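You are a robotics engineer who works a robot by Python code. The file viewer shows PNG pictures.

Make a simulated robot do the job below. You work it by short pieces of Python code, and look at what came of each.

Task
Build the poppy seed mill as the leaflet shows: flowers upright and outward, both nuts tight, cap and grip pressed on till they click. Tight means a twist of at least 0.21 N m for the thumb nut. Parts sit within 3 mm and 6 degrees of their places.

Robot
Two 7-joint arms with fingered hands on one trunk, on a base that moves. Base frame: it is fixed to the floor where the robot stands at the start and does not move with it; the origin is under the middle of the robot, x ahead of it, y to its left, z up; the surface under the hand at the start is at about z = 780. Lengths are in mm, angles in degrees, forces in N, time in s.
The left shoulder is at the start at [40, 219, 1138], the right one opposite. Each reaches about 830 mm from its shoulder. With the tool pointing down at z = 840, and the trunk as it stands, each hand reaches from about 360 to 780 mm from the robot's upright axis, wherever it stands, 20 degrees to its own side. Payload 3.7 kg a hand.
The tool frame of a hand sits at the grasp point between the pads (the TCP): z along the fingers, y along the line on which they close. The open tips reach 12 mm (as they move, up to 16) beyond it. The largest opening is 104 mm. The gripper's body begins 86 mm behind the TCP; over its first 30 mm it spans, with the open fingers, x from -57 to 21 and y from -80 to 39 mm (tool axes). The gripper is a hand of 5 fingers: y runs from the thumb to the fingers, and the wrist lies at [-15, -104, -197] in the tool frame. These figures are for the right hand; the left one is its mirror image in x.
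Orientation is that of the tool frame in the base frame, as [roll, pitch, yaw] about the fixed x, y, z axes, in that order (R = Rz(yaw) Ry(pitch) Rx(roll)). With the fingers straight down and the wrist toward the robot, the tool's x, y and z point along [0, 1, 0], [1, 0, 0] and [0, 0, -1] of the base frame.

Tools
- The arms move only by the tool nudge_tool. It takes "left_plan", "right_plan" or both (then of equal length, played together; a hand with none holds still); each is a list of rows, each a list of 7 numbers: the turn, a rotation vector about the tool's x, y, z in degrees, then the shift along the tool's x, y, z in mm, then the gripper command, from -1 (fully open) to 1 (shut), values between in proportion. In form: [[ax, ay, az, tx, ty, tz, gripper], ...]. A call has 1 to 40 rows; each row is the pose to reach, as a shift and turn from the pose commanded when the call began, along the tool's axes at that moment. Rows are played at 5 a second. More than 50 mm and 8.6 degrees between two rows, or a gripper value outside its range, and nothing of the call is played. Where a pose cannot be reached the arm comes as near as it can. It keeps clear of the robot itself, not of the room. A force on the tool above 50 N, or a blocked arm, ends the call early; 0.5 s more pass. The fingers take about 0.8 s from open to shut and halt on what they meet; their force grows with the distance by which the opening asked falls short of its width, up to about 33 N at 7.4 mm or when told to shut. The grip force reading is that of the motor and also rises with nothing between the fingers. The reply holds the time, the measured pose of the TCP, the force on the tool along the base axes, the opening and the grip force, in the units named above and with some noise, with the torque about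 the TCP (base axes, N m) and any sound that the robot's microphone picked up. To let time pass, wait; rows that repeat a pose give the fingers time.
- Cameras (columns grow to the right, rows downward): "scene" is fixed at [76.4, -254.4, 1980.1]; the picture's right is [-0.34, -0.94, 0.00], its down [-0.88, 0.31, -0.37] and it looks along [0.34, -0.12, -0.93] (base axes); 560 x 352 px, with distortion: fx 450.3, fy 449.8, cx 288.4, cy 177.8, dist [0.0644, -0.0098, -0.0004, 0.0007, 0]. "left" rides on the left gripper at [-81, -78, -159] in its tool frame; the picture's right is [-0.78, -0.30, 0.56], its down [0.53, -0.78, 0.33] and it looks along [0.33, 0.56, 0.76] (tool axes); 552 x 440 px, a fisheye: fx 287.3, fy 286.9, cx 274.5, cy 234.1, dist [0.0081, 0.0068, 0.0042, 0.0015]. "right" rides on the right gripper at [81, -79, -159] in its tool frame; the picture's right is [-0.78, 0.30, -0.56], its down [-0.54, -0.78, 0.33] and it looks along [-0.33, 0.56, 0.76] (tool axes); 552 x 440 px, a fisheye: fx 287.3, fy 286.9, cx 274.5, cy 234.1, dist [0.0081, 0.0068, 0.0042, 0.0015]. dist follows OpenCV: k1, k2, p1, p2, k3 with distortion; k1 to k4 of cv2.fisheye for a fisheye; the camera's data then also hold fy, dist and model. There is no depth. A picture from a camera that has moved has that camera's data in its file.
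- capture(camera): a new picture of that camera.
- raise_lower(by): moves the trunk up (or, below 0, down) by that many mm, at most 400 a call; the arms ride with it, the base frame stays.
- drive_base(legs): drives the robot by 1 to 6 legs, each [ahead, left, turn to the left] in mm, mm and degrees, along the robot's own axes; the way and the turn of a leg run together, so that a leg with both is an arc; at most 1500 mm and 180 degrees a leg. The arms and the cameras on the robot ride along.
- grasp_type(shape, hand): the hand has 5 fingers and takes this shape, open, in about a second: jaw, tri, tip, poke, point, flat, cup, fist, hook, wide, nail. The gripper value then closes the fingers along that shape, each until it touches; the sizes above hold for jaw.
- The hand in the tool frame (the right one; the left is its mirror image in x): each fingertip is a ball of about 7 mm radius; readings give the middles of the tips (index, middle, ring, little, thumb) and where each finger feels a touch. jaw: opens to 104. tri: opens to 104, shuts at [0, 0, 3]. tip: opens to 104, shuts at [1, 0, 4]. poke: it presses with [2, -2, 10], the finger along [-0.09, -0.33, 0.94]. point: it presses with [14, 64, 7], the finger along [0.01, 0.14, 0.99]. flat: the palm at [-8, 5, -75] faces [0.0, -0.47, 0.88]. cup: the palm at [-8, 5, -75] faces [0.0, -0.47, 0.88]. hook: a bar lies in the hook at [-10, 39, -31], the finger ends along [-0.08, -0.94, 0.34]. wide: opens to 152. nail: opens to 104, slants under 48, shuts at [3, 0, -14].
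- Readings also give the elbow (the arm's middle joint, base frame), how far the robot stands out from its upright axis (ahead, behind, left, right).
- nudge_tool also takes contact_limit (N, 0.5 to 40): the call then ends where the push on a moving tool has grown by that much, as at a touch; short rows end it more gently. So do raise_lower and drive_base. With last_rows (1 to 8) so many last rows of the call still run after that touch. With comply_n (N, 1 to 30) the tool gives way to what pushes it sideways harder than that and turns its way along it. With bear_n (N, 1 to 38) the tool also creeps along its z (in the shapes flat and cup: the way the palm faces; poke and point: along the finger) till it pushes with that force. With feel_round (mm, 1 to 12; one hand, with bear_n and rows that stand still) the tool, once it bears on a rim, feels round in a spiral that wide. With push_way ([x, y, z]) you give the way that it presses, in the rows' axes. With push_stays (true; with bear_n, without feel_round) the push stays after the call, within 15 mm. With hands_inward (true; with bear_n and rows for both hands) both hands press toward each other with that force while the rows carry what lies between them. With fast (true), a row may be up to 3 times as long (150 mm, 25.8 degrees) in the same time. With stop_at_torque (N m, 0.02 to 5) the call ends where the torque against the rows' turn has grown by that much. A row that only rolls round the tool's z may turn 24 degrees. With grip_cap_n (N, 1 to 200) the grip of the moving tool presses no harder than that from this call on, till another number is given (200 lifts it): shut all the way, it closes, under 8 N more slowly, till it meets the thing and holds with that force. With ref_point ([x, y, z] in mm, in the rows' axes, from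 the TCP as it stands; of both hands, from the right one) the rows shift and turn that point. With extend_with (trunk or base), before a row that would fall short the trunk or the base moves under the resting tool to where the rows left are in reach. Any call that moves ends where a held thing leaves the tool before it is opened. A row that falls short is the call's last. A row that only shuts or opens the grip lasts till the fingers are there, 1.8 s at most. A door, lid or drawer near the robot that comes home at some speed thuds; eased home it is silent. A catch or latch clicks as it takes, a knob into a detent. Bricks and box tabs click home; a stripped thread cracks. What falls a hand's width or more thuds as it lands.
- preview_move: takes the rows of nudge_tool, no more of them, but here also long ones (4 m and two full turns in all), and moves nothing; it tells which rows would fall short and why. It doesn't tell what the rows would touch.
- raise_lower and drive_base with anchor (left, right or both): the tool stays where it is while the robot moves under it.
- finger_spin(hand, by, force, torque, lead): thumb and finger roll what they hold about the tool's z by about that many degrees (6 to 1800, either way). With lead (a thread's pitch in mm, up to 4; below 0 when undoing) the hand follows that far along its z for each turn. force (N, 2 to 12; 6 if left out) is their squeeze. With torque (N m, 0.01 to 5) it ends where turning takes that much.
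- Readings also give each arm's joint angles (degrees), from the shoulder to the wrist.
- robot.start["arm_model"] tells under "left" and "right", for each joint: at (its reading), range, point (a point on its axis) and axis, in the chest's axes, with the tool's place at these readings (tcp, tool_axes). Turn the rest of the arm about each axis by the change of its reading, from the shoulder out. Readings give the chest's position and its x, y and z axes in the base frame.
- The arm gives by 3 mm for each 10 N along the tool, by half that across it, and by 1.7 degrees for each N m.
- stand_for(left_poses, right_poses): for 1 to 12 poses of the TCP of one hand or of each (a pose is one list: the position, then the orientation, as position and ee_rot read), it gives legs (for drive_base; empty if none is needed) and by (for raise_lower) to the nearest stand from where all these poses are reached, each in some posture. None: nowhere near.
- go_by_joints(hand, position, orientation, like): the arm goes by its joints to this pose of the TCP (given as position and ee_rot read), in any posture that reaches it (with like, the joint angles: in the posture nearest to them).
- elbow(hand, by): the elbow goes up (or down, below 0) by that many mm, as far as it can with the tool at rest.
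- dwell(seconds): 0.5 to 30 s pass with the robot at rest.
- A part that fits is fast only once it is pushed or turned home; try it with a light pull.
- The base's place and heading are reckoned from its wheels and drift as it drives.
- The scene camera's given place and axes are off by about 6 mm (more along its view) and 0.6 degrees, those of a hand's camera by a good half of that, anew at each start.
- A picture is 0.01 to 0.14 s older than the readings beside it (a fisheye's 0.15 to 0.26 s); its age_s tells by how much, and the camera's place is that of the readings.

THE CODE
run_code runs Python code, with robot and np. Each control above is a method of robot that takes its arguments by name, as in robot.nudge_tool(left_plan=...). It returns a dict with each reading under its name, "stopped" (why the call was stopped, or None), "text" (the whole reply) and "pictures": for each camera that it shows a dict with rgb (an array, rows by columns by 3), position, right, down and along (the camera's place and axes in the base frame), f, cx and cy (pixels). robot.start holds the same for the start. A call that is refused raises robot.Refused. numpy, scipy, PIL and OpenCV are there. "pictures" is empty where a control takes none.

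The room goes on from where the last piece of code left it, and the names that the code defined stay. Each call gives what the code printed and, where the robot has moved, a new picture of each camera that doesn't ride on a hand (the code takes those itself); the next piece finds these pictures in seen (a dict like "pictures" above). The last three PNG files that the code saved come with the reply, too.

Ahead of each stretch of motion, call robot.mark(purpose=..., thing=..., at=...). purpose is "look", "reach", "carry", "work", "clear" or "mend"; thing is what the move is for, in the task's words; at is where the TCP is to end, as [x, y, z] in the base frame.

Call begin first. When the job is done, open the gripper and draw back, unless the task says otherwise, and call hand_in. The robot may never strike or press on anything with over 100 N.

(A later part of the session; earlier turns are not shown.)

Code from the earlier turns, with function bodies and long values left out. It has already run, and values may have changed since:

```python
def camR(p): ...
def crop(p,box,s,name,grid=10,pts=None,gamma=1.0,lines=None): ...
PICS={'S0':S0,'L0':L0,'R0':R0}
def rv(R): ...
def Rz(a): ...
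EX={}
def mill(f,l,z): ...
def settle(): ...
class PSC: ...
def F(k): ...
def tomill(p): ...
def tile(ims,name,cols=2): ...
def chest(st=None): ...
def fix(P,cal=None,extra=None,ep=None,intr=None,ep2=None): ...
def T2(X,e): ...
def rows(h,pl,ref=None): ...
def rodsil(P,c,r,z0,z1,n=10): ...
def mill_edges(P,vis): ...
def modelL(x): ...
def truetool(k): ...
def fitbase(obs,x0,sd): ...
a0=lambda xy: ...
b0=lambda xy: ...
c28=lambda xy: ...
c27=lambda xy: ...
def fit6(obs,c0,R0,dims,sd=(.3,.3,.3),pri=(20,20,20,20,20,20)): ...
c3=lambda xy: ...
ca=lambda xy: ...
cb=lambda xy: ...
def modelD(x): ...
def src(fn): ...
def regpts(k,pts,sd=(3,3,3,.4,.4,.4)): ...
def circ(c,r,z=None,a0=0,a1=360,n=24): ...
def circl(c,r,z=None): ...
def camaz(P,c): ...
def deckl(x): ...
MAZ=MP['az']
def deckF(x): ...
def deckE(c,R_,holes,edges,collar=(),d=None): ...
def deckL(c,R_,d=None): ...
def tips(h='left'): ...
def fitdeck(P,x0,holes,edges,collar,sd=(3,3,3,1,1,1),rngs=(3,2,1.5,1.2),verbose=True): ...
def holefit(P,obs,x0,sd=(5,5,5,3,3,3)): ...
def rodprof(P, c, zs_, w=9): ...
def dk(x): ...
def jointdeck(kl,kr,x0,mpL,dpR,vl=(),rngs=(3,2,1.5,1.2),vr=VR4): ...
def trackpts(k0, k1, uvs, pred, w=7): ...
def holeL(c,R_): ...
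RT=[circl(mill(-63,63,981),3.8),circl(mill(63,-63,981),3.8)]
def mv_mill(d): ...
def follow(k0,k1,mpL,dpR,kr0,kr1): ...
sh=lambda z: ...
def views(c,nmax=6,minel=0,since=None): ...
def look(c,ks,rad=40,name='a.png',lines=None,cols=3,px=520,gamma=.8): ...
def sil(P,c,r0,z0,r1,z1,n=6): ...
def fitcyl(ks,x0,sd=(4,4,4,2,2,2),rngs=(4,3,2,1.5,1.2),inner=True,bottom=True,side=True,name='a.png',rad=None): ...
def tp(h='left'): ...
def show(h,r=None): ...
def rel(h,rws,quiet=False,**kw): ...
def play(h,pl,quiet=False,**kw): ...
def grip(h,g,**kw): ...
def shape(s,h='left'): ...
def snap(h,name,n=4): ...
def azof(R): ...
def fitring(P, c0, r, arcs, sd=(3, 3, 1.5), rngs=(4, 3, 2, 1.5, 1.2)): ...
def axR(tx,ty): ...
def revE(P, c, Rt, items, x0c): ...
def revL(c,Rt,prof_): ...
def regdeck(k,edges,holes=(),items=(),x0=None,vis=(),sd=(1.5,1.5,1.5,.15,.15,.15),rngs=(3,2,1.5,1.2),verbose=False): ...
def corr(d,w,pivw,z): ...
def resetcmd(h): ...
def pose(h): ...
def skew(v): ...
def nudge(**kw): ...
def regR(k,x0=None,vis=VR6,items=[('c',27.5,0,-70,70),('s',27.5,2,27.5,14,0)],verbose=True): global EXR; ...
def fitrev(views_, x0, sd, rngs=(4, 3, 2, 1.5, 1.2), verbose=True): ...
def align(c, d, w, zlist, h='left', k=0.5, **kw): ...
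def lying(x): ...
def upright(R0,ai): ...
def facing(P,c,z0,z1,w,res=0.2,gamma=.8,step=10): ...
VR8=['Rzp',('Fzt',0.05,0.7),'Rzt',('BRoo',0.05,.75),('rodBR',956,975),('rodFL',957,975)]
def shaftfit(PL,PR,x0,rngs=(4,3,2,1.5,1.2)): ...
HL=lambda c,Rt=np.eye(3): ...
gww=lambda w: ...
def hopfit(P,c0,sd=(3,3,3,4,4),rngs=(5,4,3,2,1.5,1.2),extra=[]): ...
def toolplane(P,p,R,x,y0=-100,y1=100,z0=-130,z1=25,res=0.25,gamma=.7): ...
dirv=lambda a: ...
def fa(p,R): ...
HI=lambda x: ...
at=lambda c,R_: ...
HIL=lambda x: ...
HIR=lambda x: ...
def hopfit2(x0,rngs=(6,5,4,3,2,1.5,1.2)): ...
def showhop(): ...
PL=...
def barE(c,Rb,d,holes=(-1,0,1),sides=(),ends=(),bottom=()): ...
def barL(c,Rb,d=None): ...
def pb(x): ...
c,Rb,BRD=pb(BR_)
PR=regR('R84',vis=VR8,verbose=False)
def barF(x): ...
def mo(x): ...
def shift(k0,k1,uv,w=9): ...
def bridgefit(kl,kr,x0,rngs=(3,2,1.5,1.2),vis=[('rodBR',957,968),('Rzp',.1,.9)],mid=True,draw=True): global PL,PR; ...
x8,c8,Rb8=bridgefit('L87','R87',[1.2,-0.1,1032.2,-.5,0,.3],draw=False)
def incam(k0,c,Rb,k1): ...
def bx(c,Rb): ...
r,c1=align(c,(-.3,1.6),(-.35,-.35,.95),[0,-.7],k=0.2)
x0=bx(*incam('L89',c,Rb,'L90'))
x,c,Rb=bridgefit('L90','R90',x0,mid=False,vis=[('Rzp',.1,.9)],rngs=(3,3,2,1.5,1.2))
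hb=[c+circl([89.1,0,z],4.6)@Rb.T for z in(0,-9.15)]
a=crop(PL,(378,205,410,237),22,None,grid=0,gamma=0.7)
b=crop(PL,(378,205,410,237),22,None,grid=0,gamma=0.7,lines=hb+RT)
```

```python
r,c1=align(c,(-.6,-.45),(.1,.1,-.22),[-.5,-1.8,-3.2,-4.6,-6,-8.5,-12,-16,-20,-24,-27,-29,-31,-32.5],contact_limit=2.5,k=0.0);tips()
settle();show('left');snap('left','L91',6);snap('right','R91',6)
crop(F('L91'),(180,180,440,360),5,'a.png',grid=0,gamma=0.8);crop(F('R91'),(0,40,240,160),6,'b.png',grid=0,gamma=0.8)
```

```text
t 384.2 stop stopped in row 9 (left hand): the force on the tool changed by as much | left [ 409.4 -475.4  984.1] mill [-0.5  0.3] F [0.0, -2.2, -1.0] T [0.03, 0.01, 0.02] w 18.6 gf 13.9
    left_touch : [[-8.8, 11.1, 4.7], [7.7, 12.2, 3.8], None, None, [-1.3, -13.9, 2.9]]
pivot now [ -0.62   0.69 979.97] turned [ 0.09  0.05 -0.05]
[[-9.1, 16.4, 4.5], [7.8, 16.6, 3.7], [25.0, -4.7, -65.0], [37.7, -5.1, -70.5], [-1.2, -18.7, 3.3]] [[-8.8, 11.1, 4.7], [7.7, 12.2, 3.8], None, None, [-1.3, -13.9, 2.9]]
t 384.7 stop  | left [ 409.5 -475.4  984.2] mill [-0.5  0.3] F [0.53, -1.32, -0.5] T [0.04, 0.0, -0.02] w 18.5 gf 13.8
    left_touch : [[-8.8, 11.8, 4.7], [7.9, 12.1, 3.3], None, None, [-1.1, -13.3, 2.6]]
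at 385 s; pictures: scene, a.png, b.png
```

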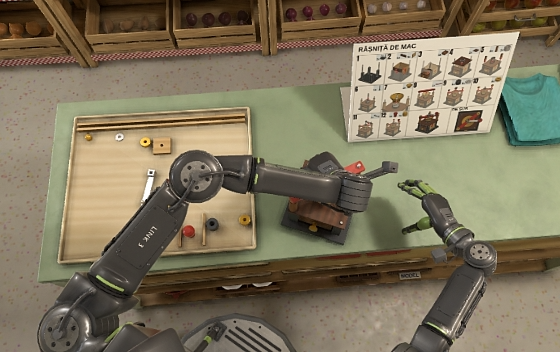

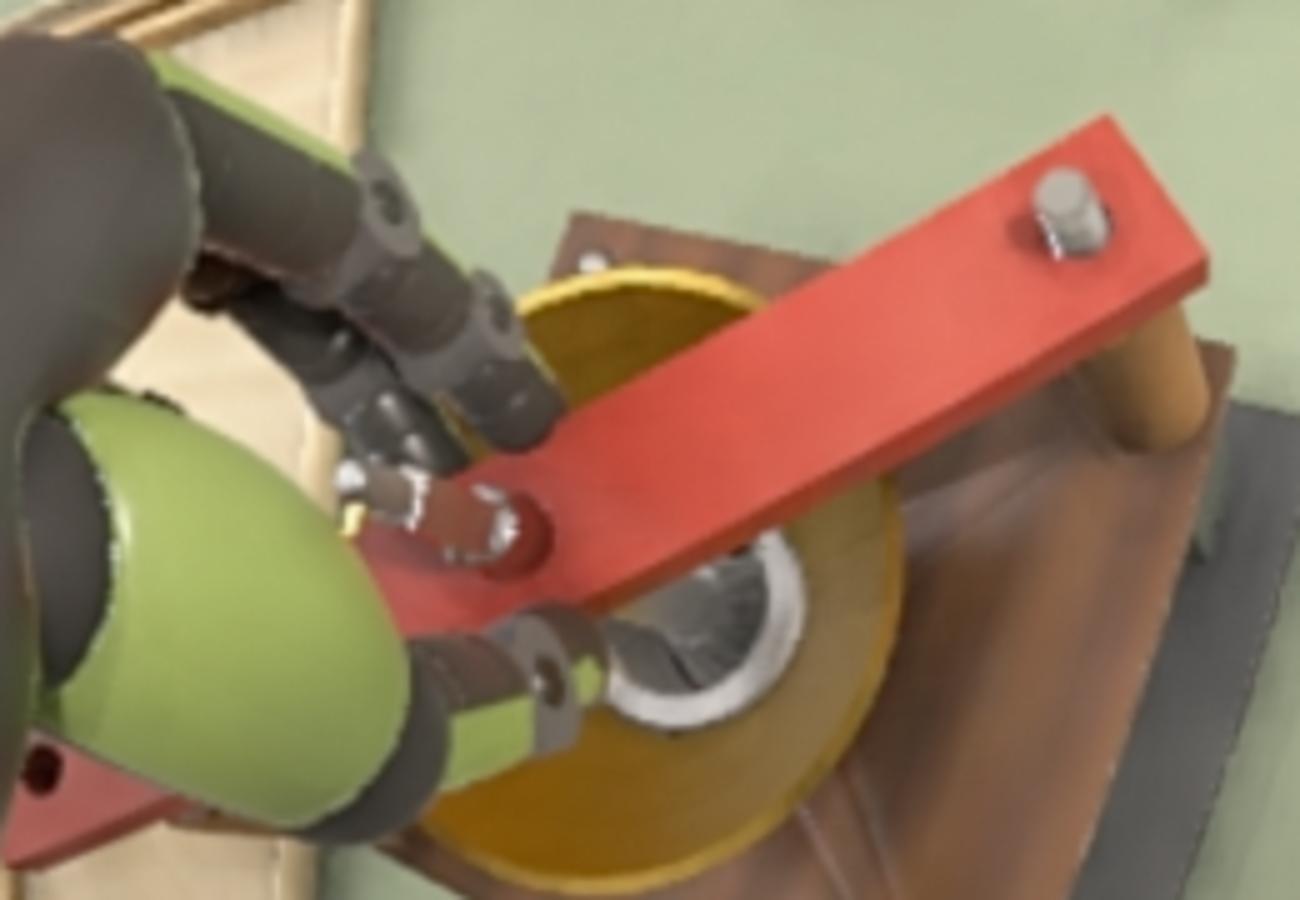

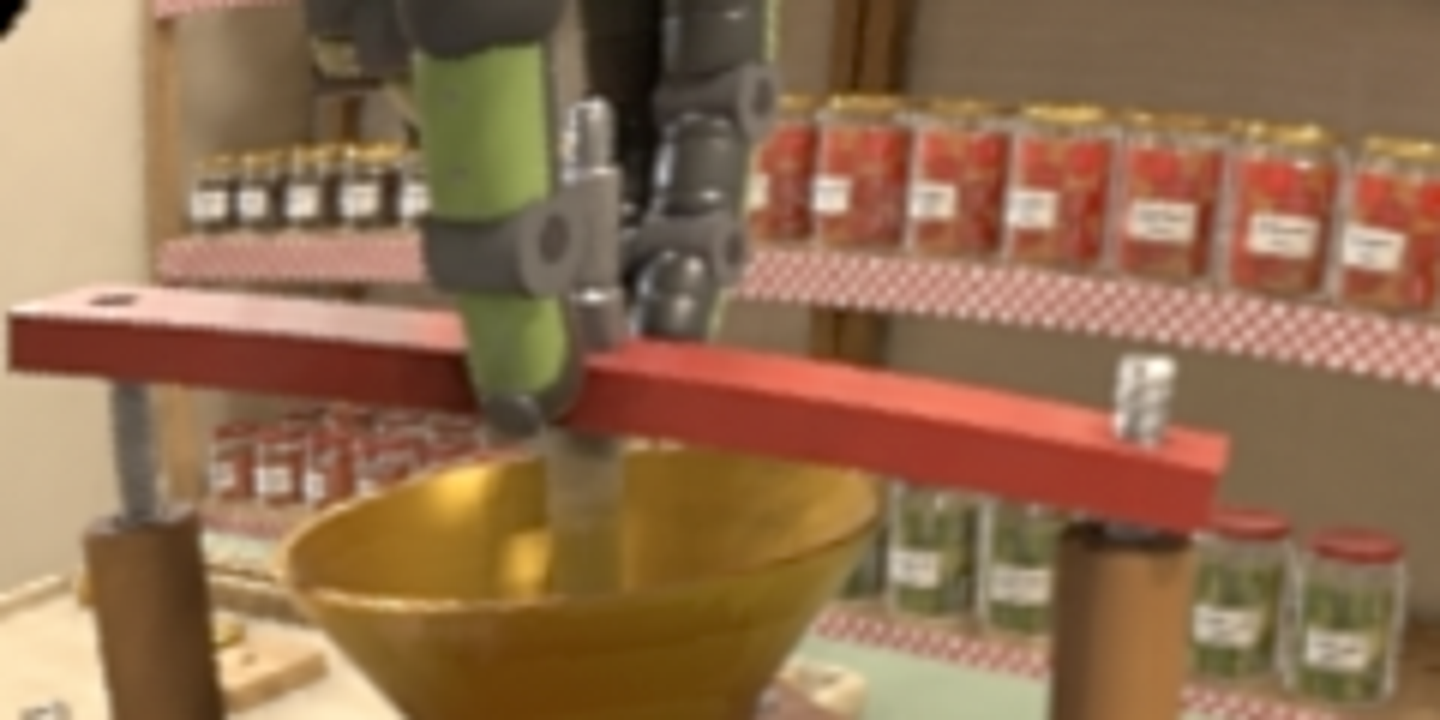

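```python
x,c,Rb=bridgefit('L91','R91',[-.5,.5,980.5,0,0,7.5],mid=False,vis=[('Rzp',.1,.9),('rodBR',972,979)],rngs=(5,4,3,2,1.5,1.2))
hb=[c+circl([-89.1,0,z],4.6)@Rb.T for z in(0,-9.15)]
a=crop(PL,(175,318,225,360),16,None,grid=0,gamma=0.6);b=crop(PL,(175,318,225,360),16,None,grid=0,gamma=0.6,lines=hb+RT)
a2=crop(PR,(0,82,50,124),16,None,grid=0,gamma=0.7);b2=crop(PR,(0,82,50,124),16,None,grid=0,gamma=0.7,lines=hb+RT+barL(c,Rb)[:6]+[[mill(-63,63,955),mill(-63,63,981)]]);tile([a,b,a2,b2],'c.png',2)
```

```text
x [  0.34  -0.38 979.65   1.04   0.08   7.51   1.04  -0.8    0.58  -0.12  -0.24   0.16] sd [0.3  0.27 0.23 0.16 0.84 0.13 0.52 0.74 0.47 0.15 0.09 0.12]
  edge res ['0.0/0.6/10', '0.0/0.2/12', '-0.0/1.0/9', '0.1/0.1/5', '-0.0/0.3/12', '-0.8/0.0/1', '0.0/0.0/5', '0.1/0.3/6', '0.1/0.1/10', '-0.0/0.3/10', '-0.2/0.2/5', '-0.1/0.2/12', '-0.5/0.2/10', '-0.9/0.1/10', '-0.4/0.7/12', '-0.4/0.3/14', '0.1/0.1/14']
FL hole bottom - rod top [-1.11 -1.23  1.22]
BR hole bottom - rod top [  0.09   2.15 -22.07]
at 385 s; pictures: a.png, b.png, c.png
```

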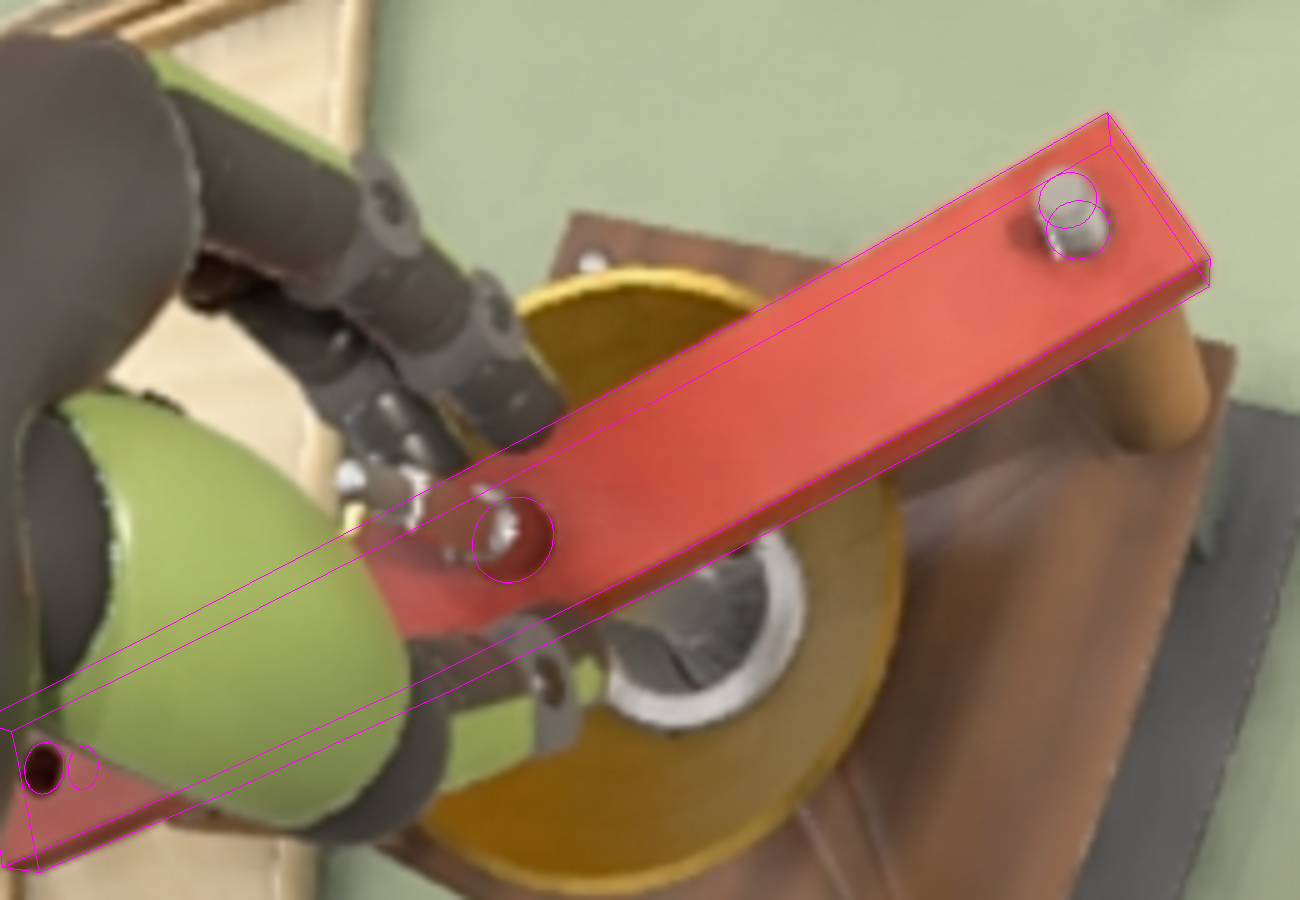

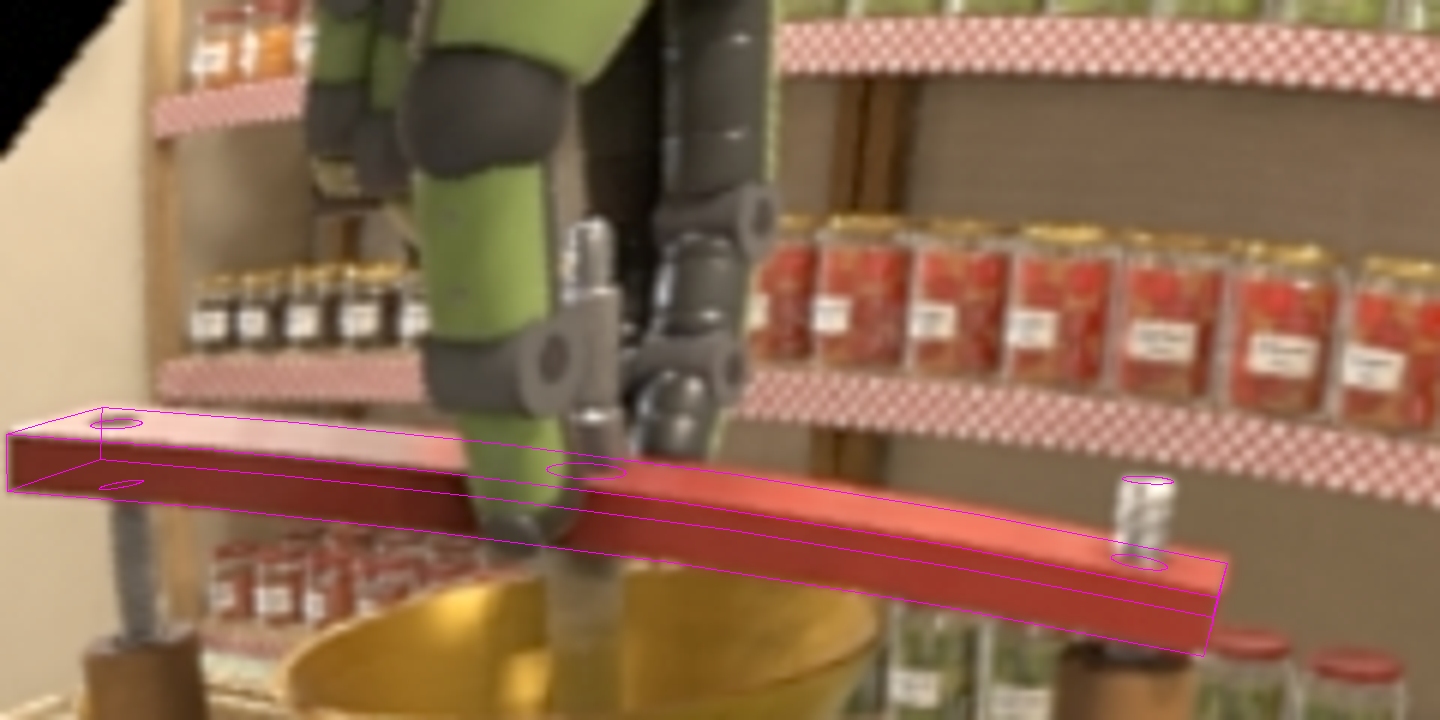

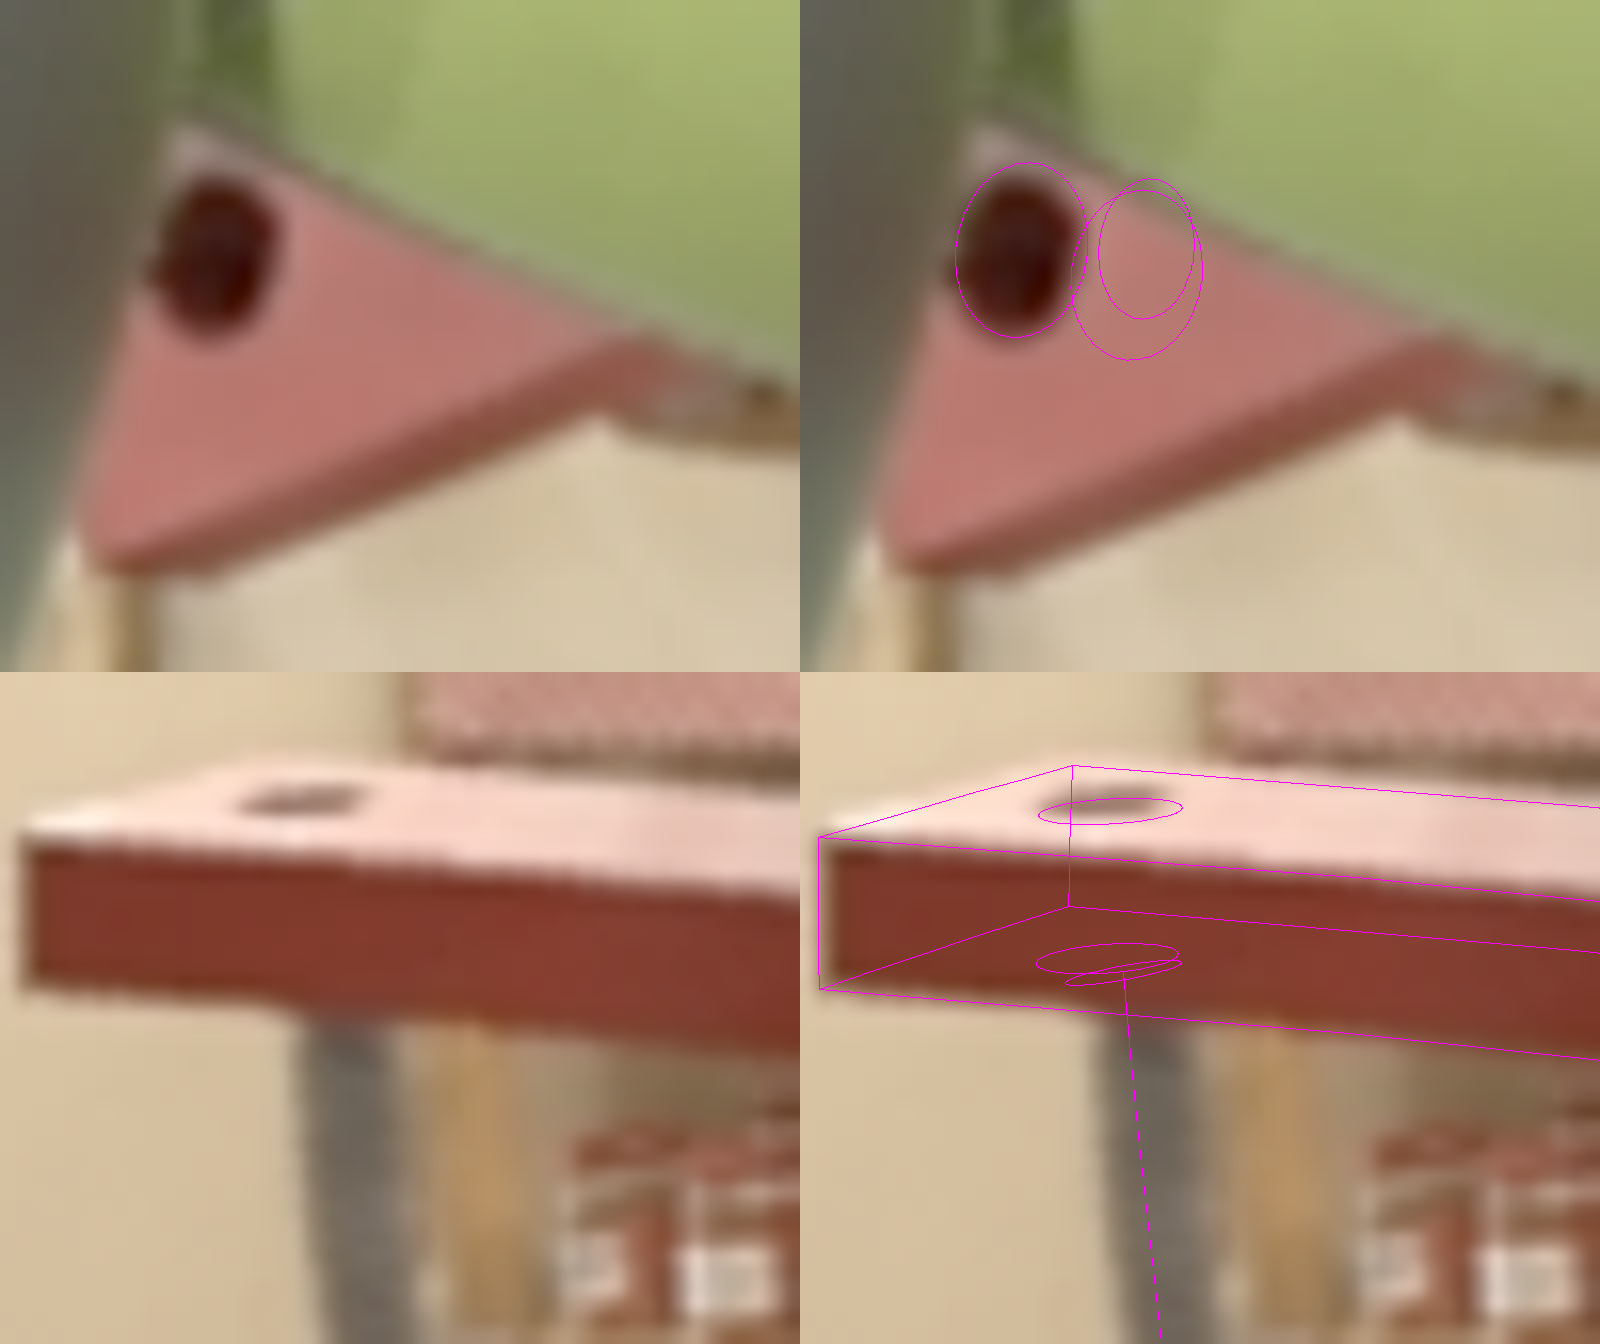

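```python
print(BRD, VR8)
P=snap('left','L92');P=snap('right','R92')
crop(PICS['L92'],(0,0,552,440),2,'a.png',grid=0)
crop(PICS['R92'],(0,20,240,200),5,'b.png',grid=0)
```

```text
{'hl': np.float64(102.1200288629127), 'hw': np.float64(13.23761550452809), 't': np.float64(9.149697278014155), 'hh': 89.1, 'rh': np.float64(4.370486895381302), 'rm': np.float64(6.2712585903085305)} ['Rzp', ('Fzt', 0.05, 0.7), 'Rzt', ('BRoo', 0.05, 0.75), ('rodBR', 956, 975), ('rodFL', 957, 975)]
at 385 s; pictures: a.png, b.png
```

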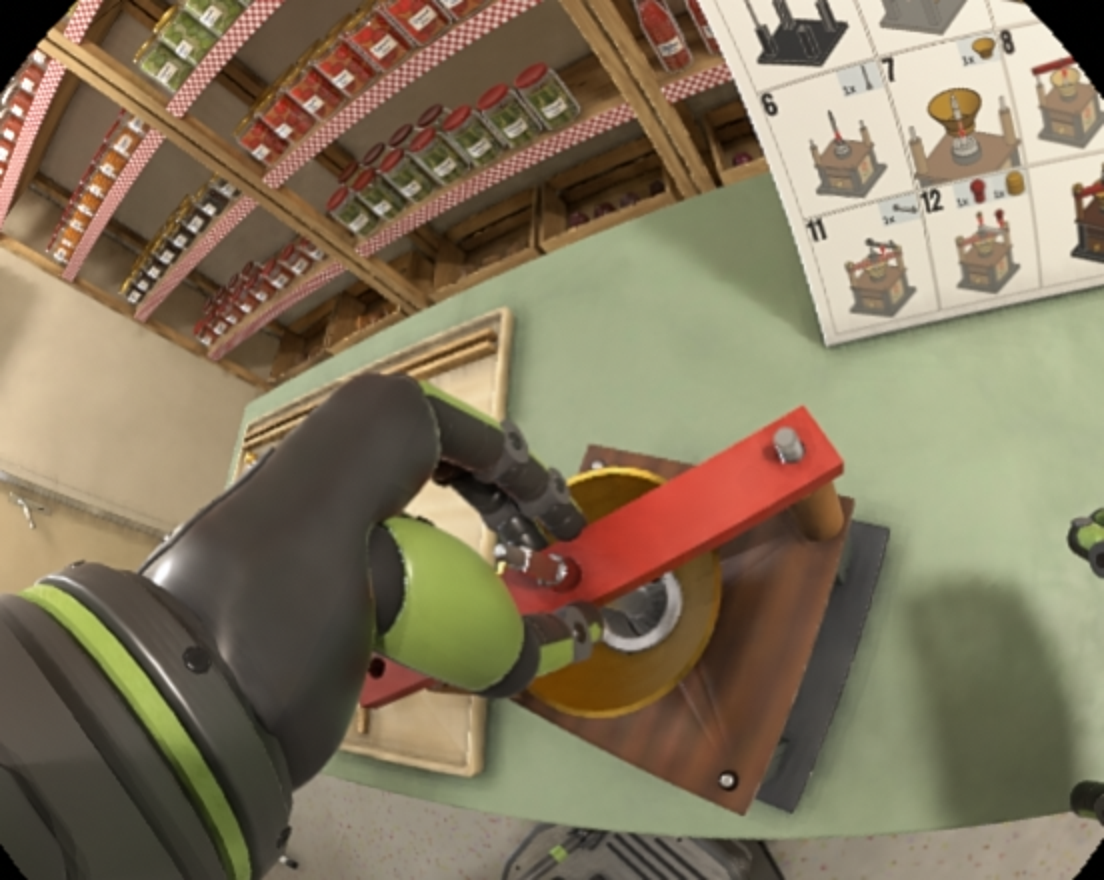

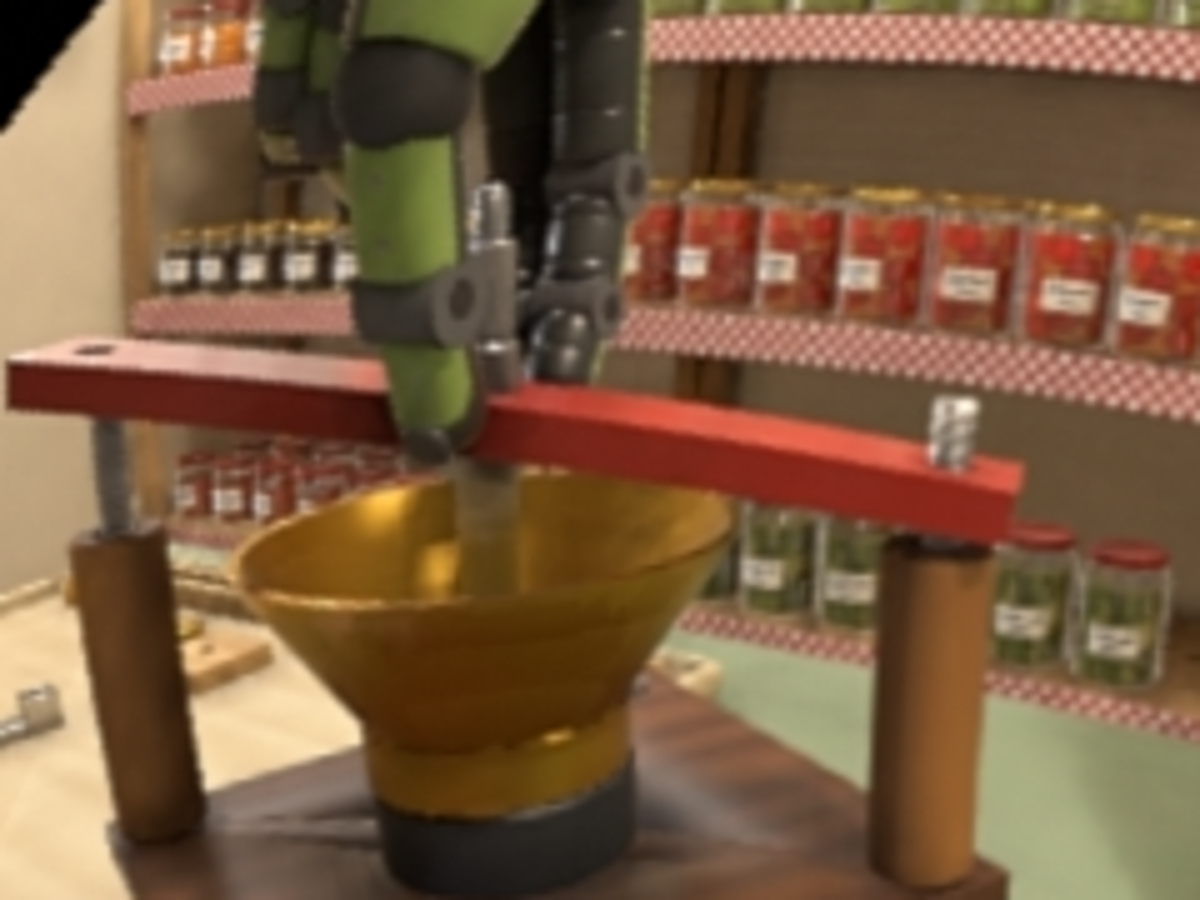

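```python
x,c,Rb=bridgefit('L92','R92',bx(*incam('L91',c,Rb,'L92')),mid=False,vis=[('Rzp',.1,.9)],draw=False)
L_=barL(c,Rb)+RT
im1=crop(PL,(165,305,235,375),10,None,grid=0,gamma=0.6);im2=crop(PL,(165,305,235,375),10,None,grid=0,gamma=0.6,lines=L_)
im3=crop(PL,(360,195,430,265),10,None,grid=0,gamma=0.7);im4=crop(PL,(360,195,430,265),10,None,grid=0,gamma=0.7,lines=L_)
tile([im1,im2,im3,im4],'a.png',2)
im1=crop(PR,(0,75,50,135),12,None,grid=0,gamma=0.7);im2=crop(PR,(0,75,50,135),12,None,grid=0,gamma=0.7,lines=L_)
im3=crop(PR,(165,85,215,145),12,None,grid=0,gamma=0.7);im4=crop(PR,(165,85,215,145),12,None,grid=0,gamma=0.7,lines=L_)
tile([im1,im2,im3,im4],'b.png',2)
print(tomill(PL['position']),tomill(PR['position']))
```

```text
x [ -0.05   0.04 979.49   1.18  -0.3    7.5   -0.06  -0.13   1.05  -0.05  -0.07   0.02] sd [0.31 0.27 0.23 0.17 0.84 0.13 0.6  0.76 0.45 0.15 0.1  0.13]
  edge res ['-0.0/0.5/10', '0.0/0.2/12', '-0.3/0.8/9', '0.0/0.1/5', '0.0/0.3/12', '-0.4/0.0/1', '0.1/0.0/5', '-0.0/0.2/6', '0.1/0.1/10', '-0.1/0.3/10', '-0.7/0.2/5', '-0.0/0.2/12', '-0.2/0.7/10', '-0.1/0.3/14', '0.0/0.1/14']
FL hole bottom - rod top [-1.66 -0.98  1.04]
BR hole bottom - rod top [ -0.23   2.64 -22.21]
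[  -0.51 -111.68 1149.17] [-103.5  -266.08 1020.05]
at 385 s; pictures: a.png, b.png
```

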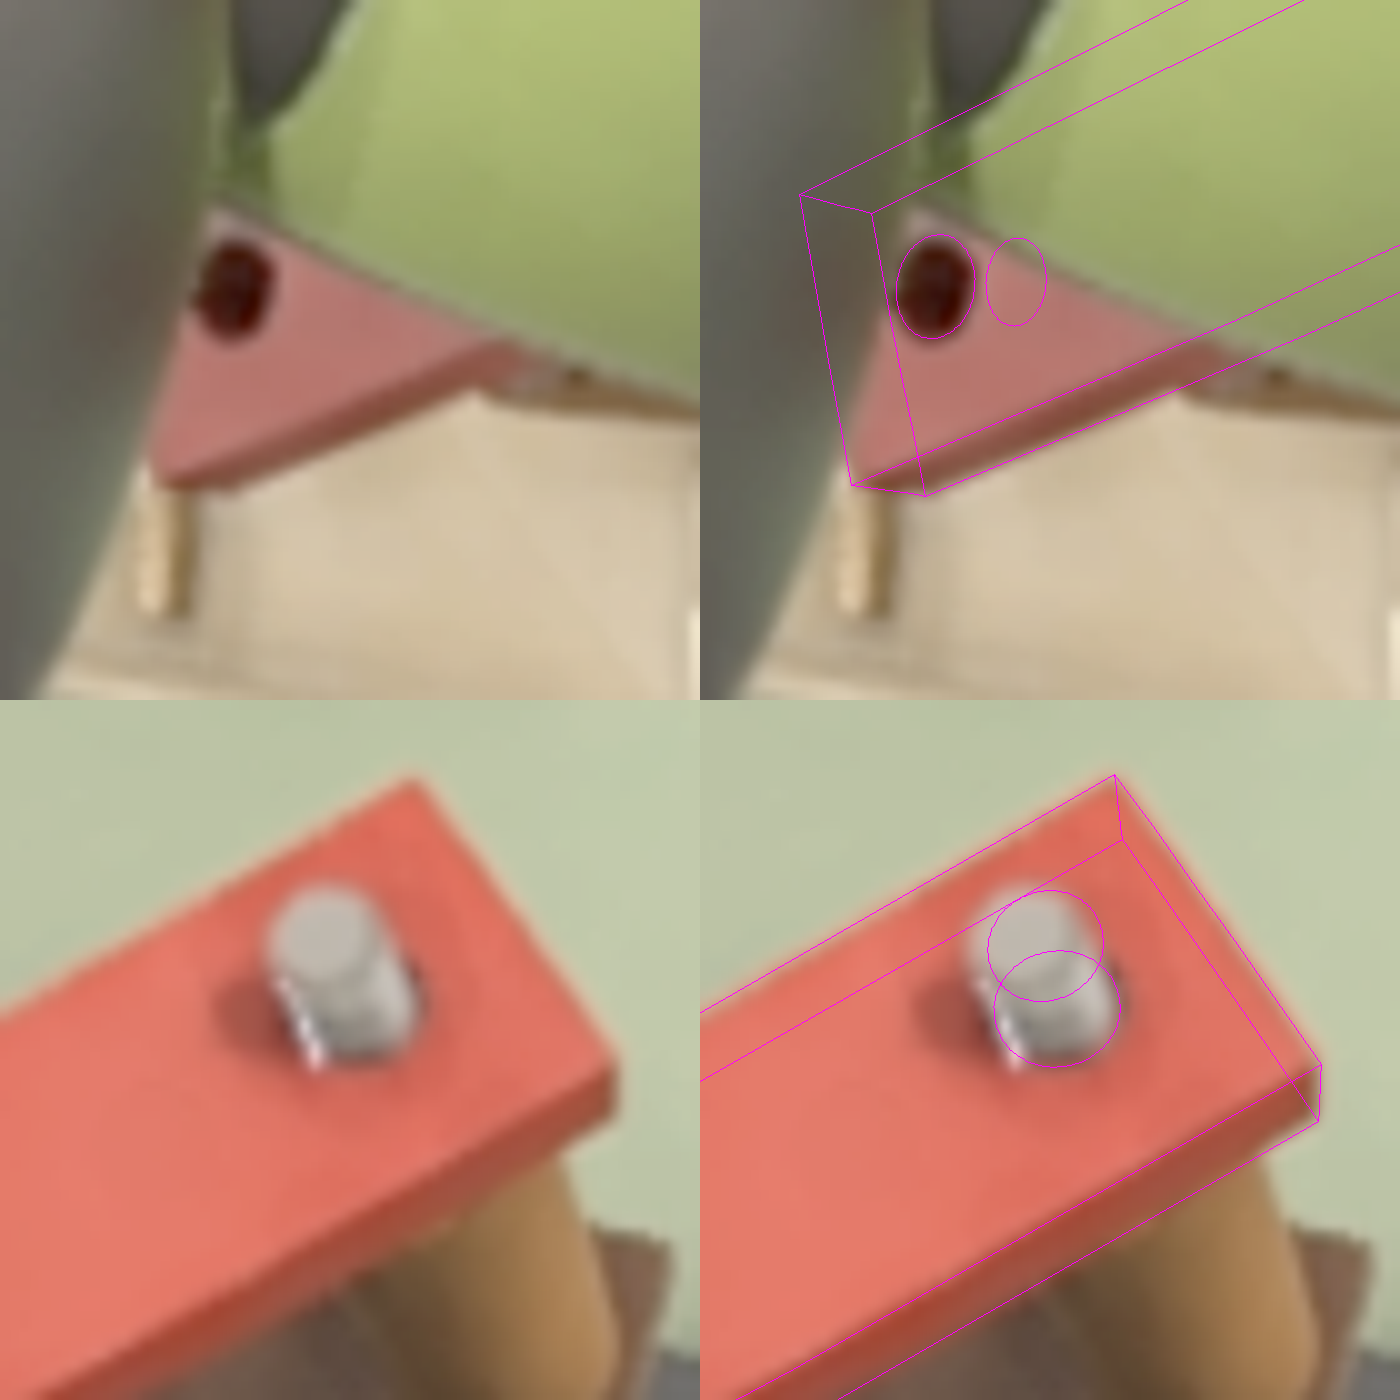

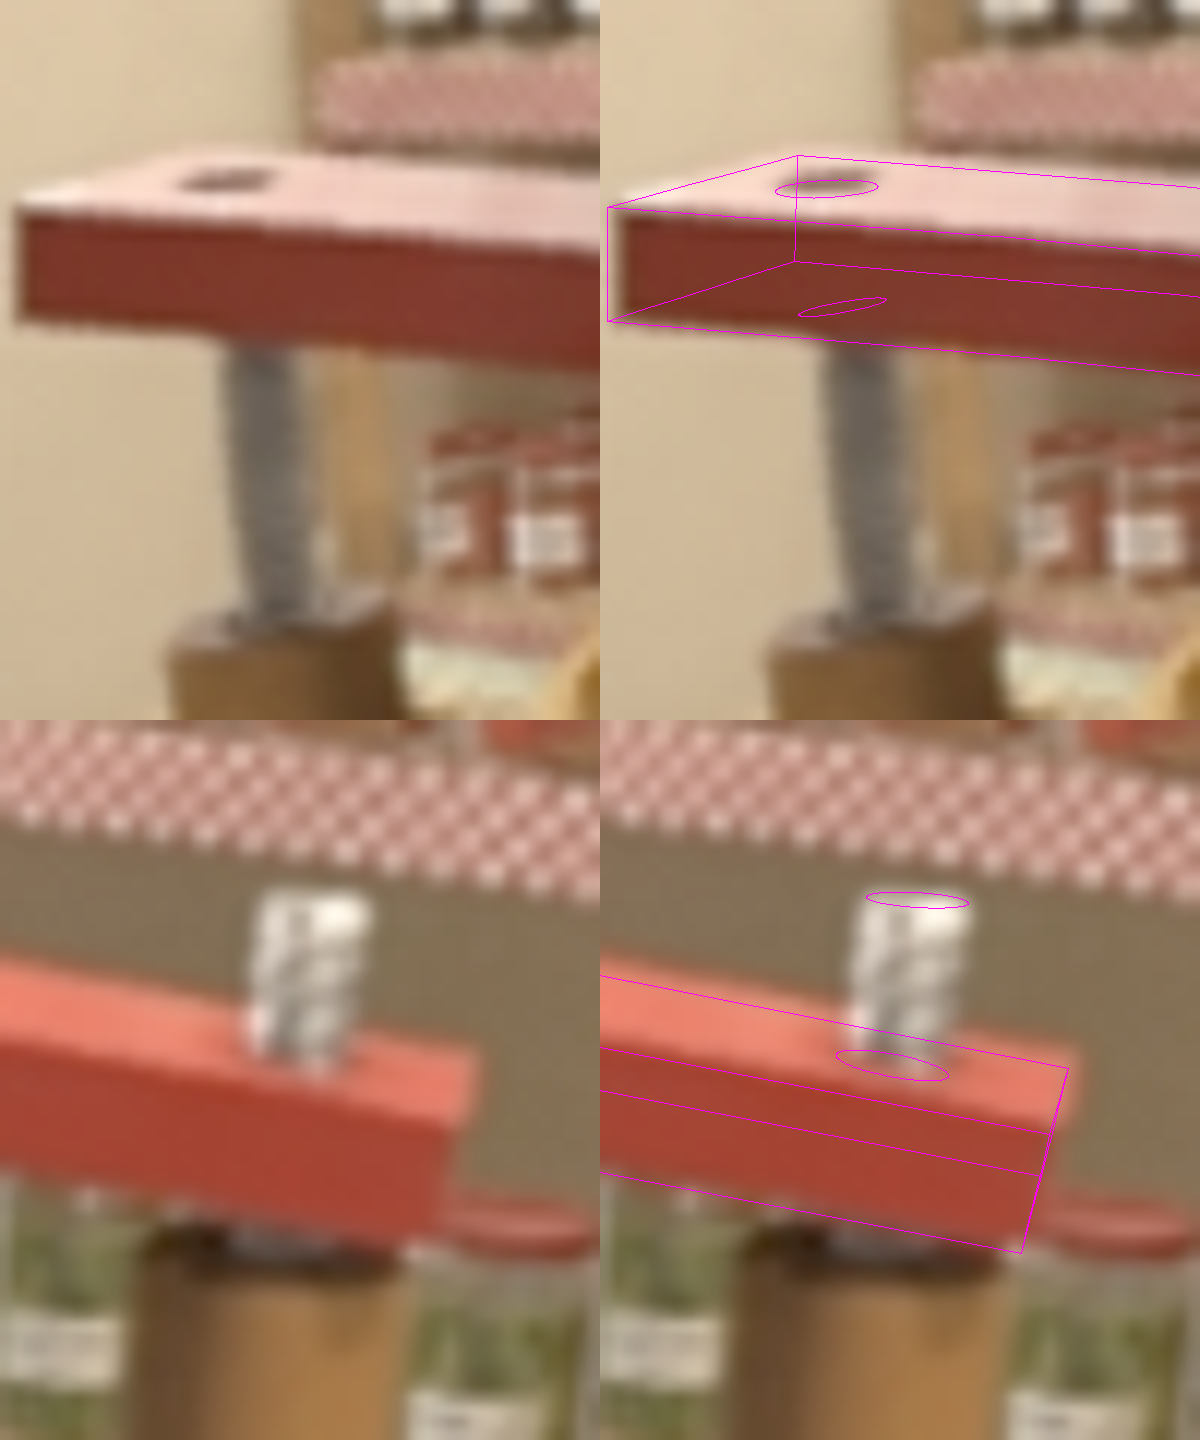

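```python
V=views(mill(-63,63,981),nmax=40)
print([(d,k) for d,k,uv in V])
print(list(EX.keys()))
ks=[k for d,k,uv in V if k[0]=='L' and k[1:].isdigit() and int(k[1:])>=58][:12]
look(mill(-63,63,975),ks,22,lines=RT,cols=4,px=350)
look(mill(63,-63,975),ks,22,name='b.png',lines=RT,cols=4,px=350)
```

```text
[(106, 'L33'), (149, 'L42'), (161, 'L32'), (163, 'L30'), (163, 'L31'), (183, 'L29'), (185, 'L15'), (186, 'L54'), (187, 'L75'), (195, 'L11'), (198, 'L53'), (199, 'L14'), (201, 'L12'), (201, 'L13'), (202, 'La'), (210, 'L51'), (211, 'L52'), (214, 'L67'), (215, 'L74'), (216, 'L68'), (219, 'L19'), (219, 'L83'), (220, 'L9'), (220, 'L10'), (220, 'L50'), (231, 'L73'), (233, 'L81'), (239, 'L82'), (250, 'L92'), (251, 'L91'), (253, 'L18'), (258, 'L90'), (260, 'L89'), (266, 'L17'), (278, 'L88'), (284, 'L21'), (289, 'L25'), (290, 'L87'), (291, 'L22'), (291, 'L24')]
['L0', 'L3', 'L4', 'R0', 'R1', 'R2', 'R3', 'R4', 'S0', 'S1', 'L5', 'L6', 'L10', 'R10', 'R11', 'L11', 'R12', 'L12', 'R13', 'L13', 'R14', 'L14', 'R17', 'L17', 'R18', 'L18', 'R21', 'L21', 'R22', 'L22', 'R24', 'L24', 'R25', 'L25', 'R26', 'L26', 'R27', 'L16', 'L20', 'L27', 'L28', 'R29', 'L29', 'R30', 'L30', 'R31', 'L31', 'R32', 'L32', 'R40', 'L40', 'R41', 'L41', 'R45', 'L45', 'R50', 'L50', 'L51', 'R51', 'L52', 'R52', 'R54', 'L58', 'R58', 'R60', 'R62', 'L62', 'R67', 'L67', 'R68', 'L68', 'R73', 'L73', 'R74', 'L74', 'R75', 'R76', 'R81', 'L81', 'R82', 'L82', 'R83', 'L83', 'R84', 'R87', 'L87', 'R88', 'L88', 'R89', 'L89', 'R90', 'L90', 'R91', 'L91', 'R92', 'L92']
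at 385 s; pictures: a.png, b.png
```

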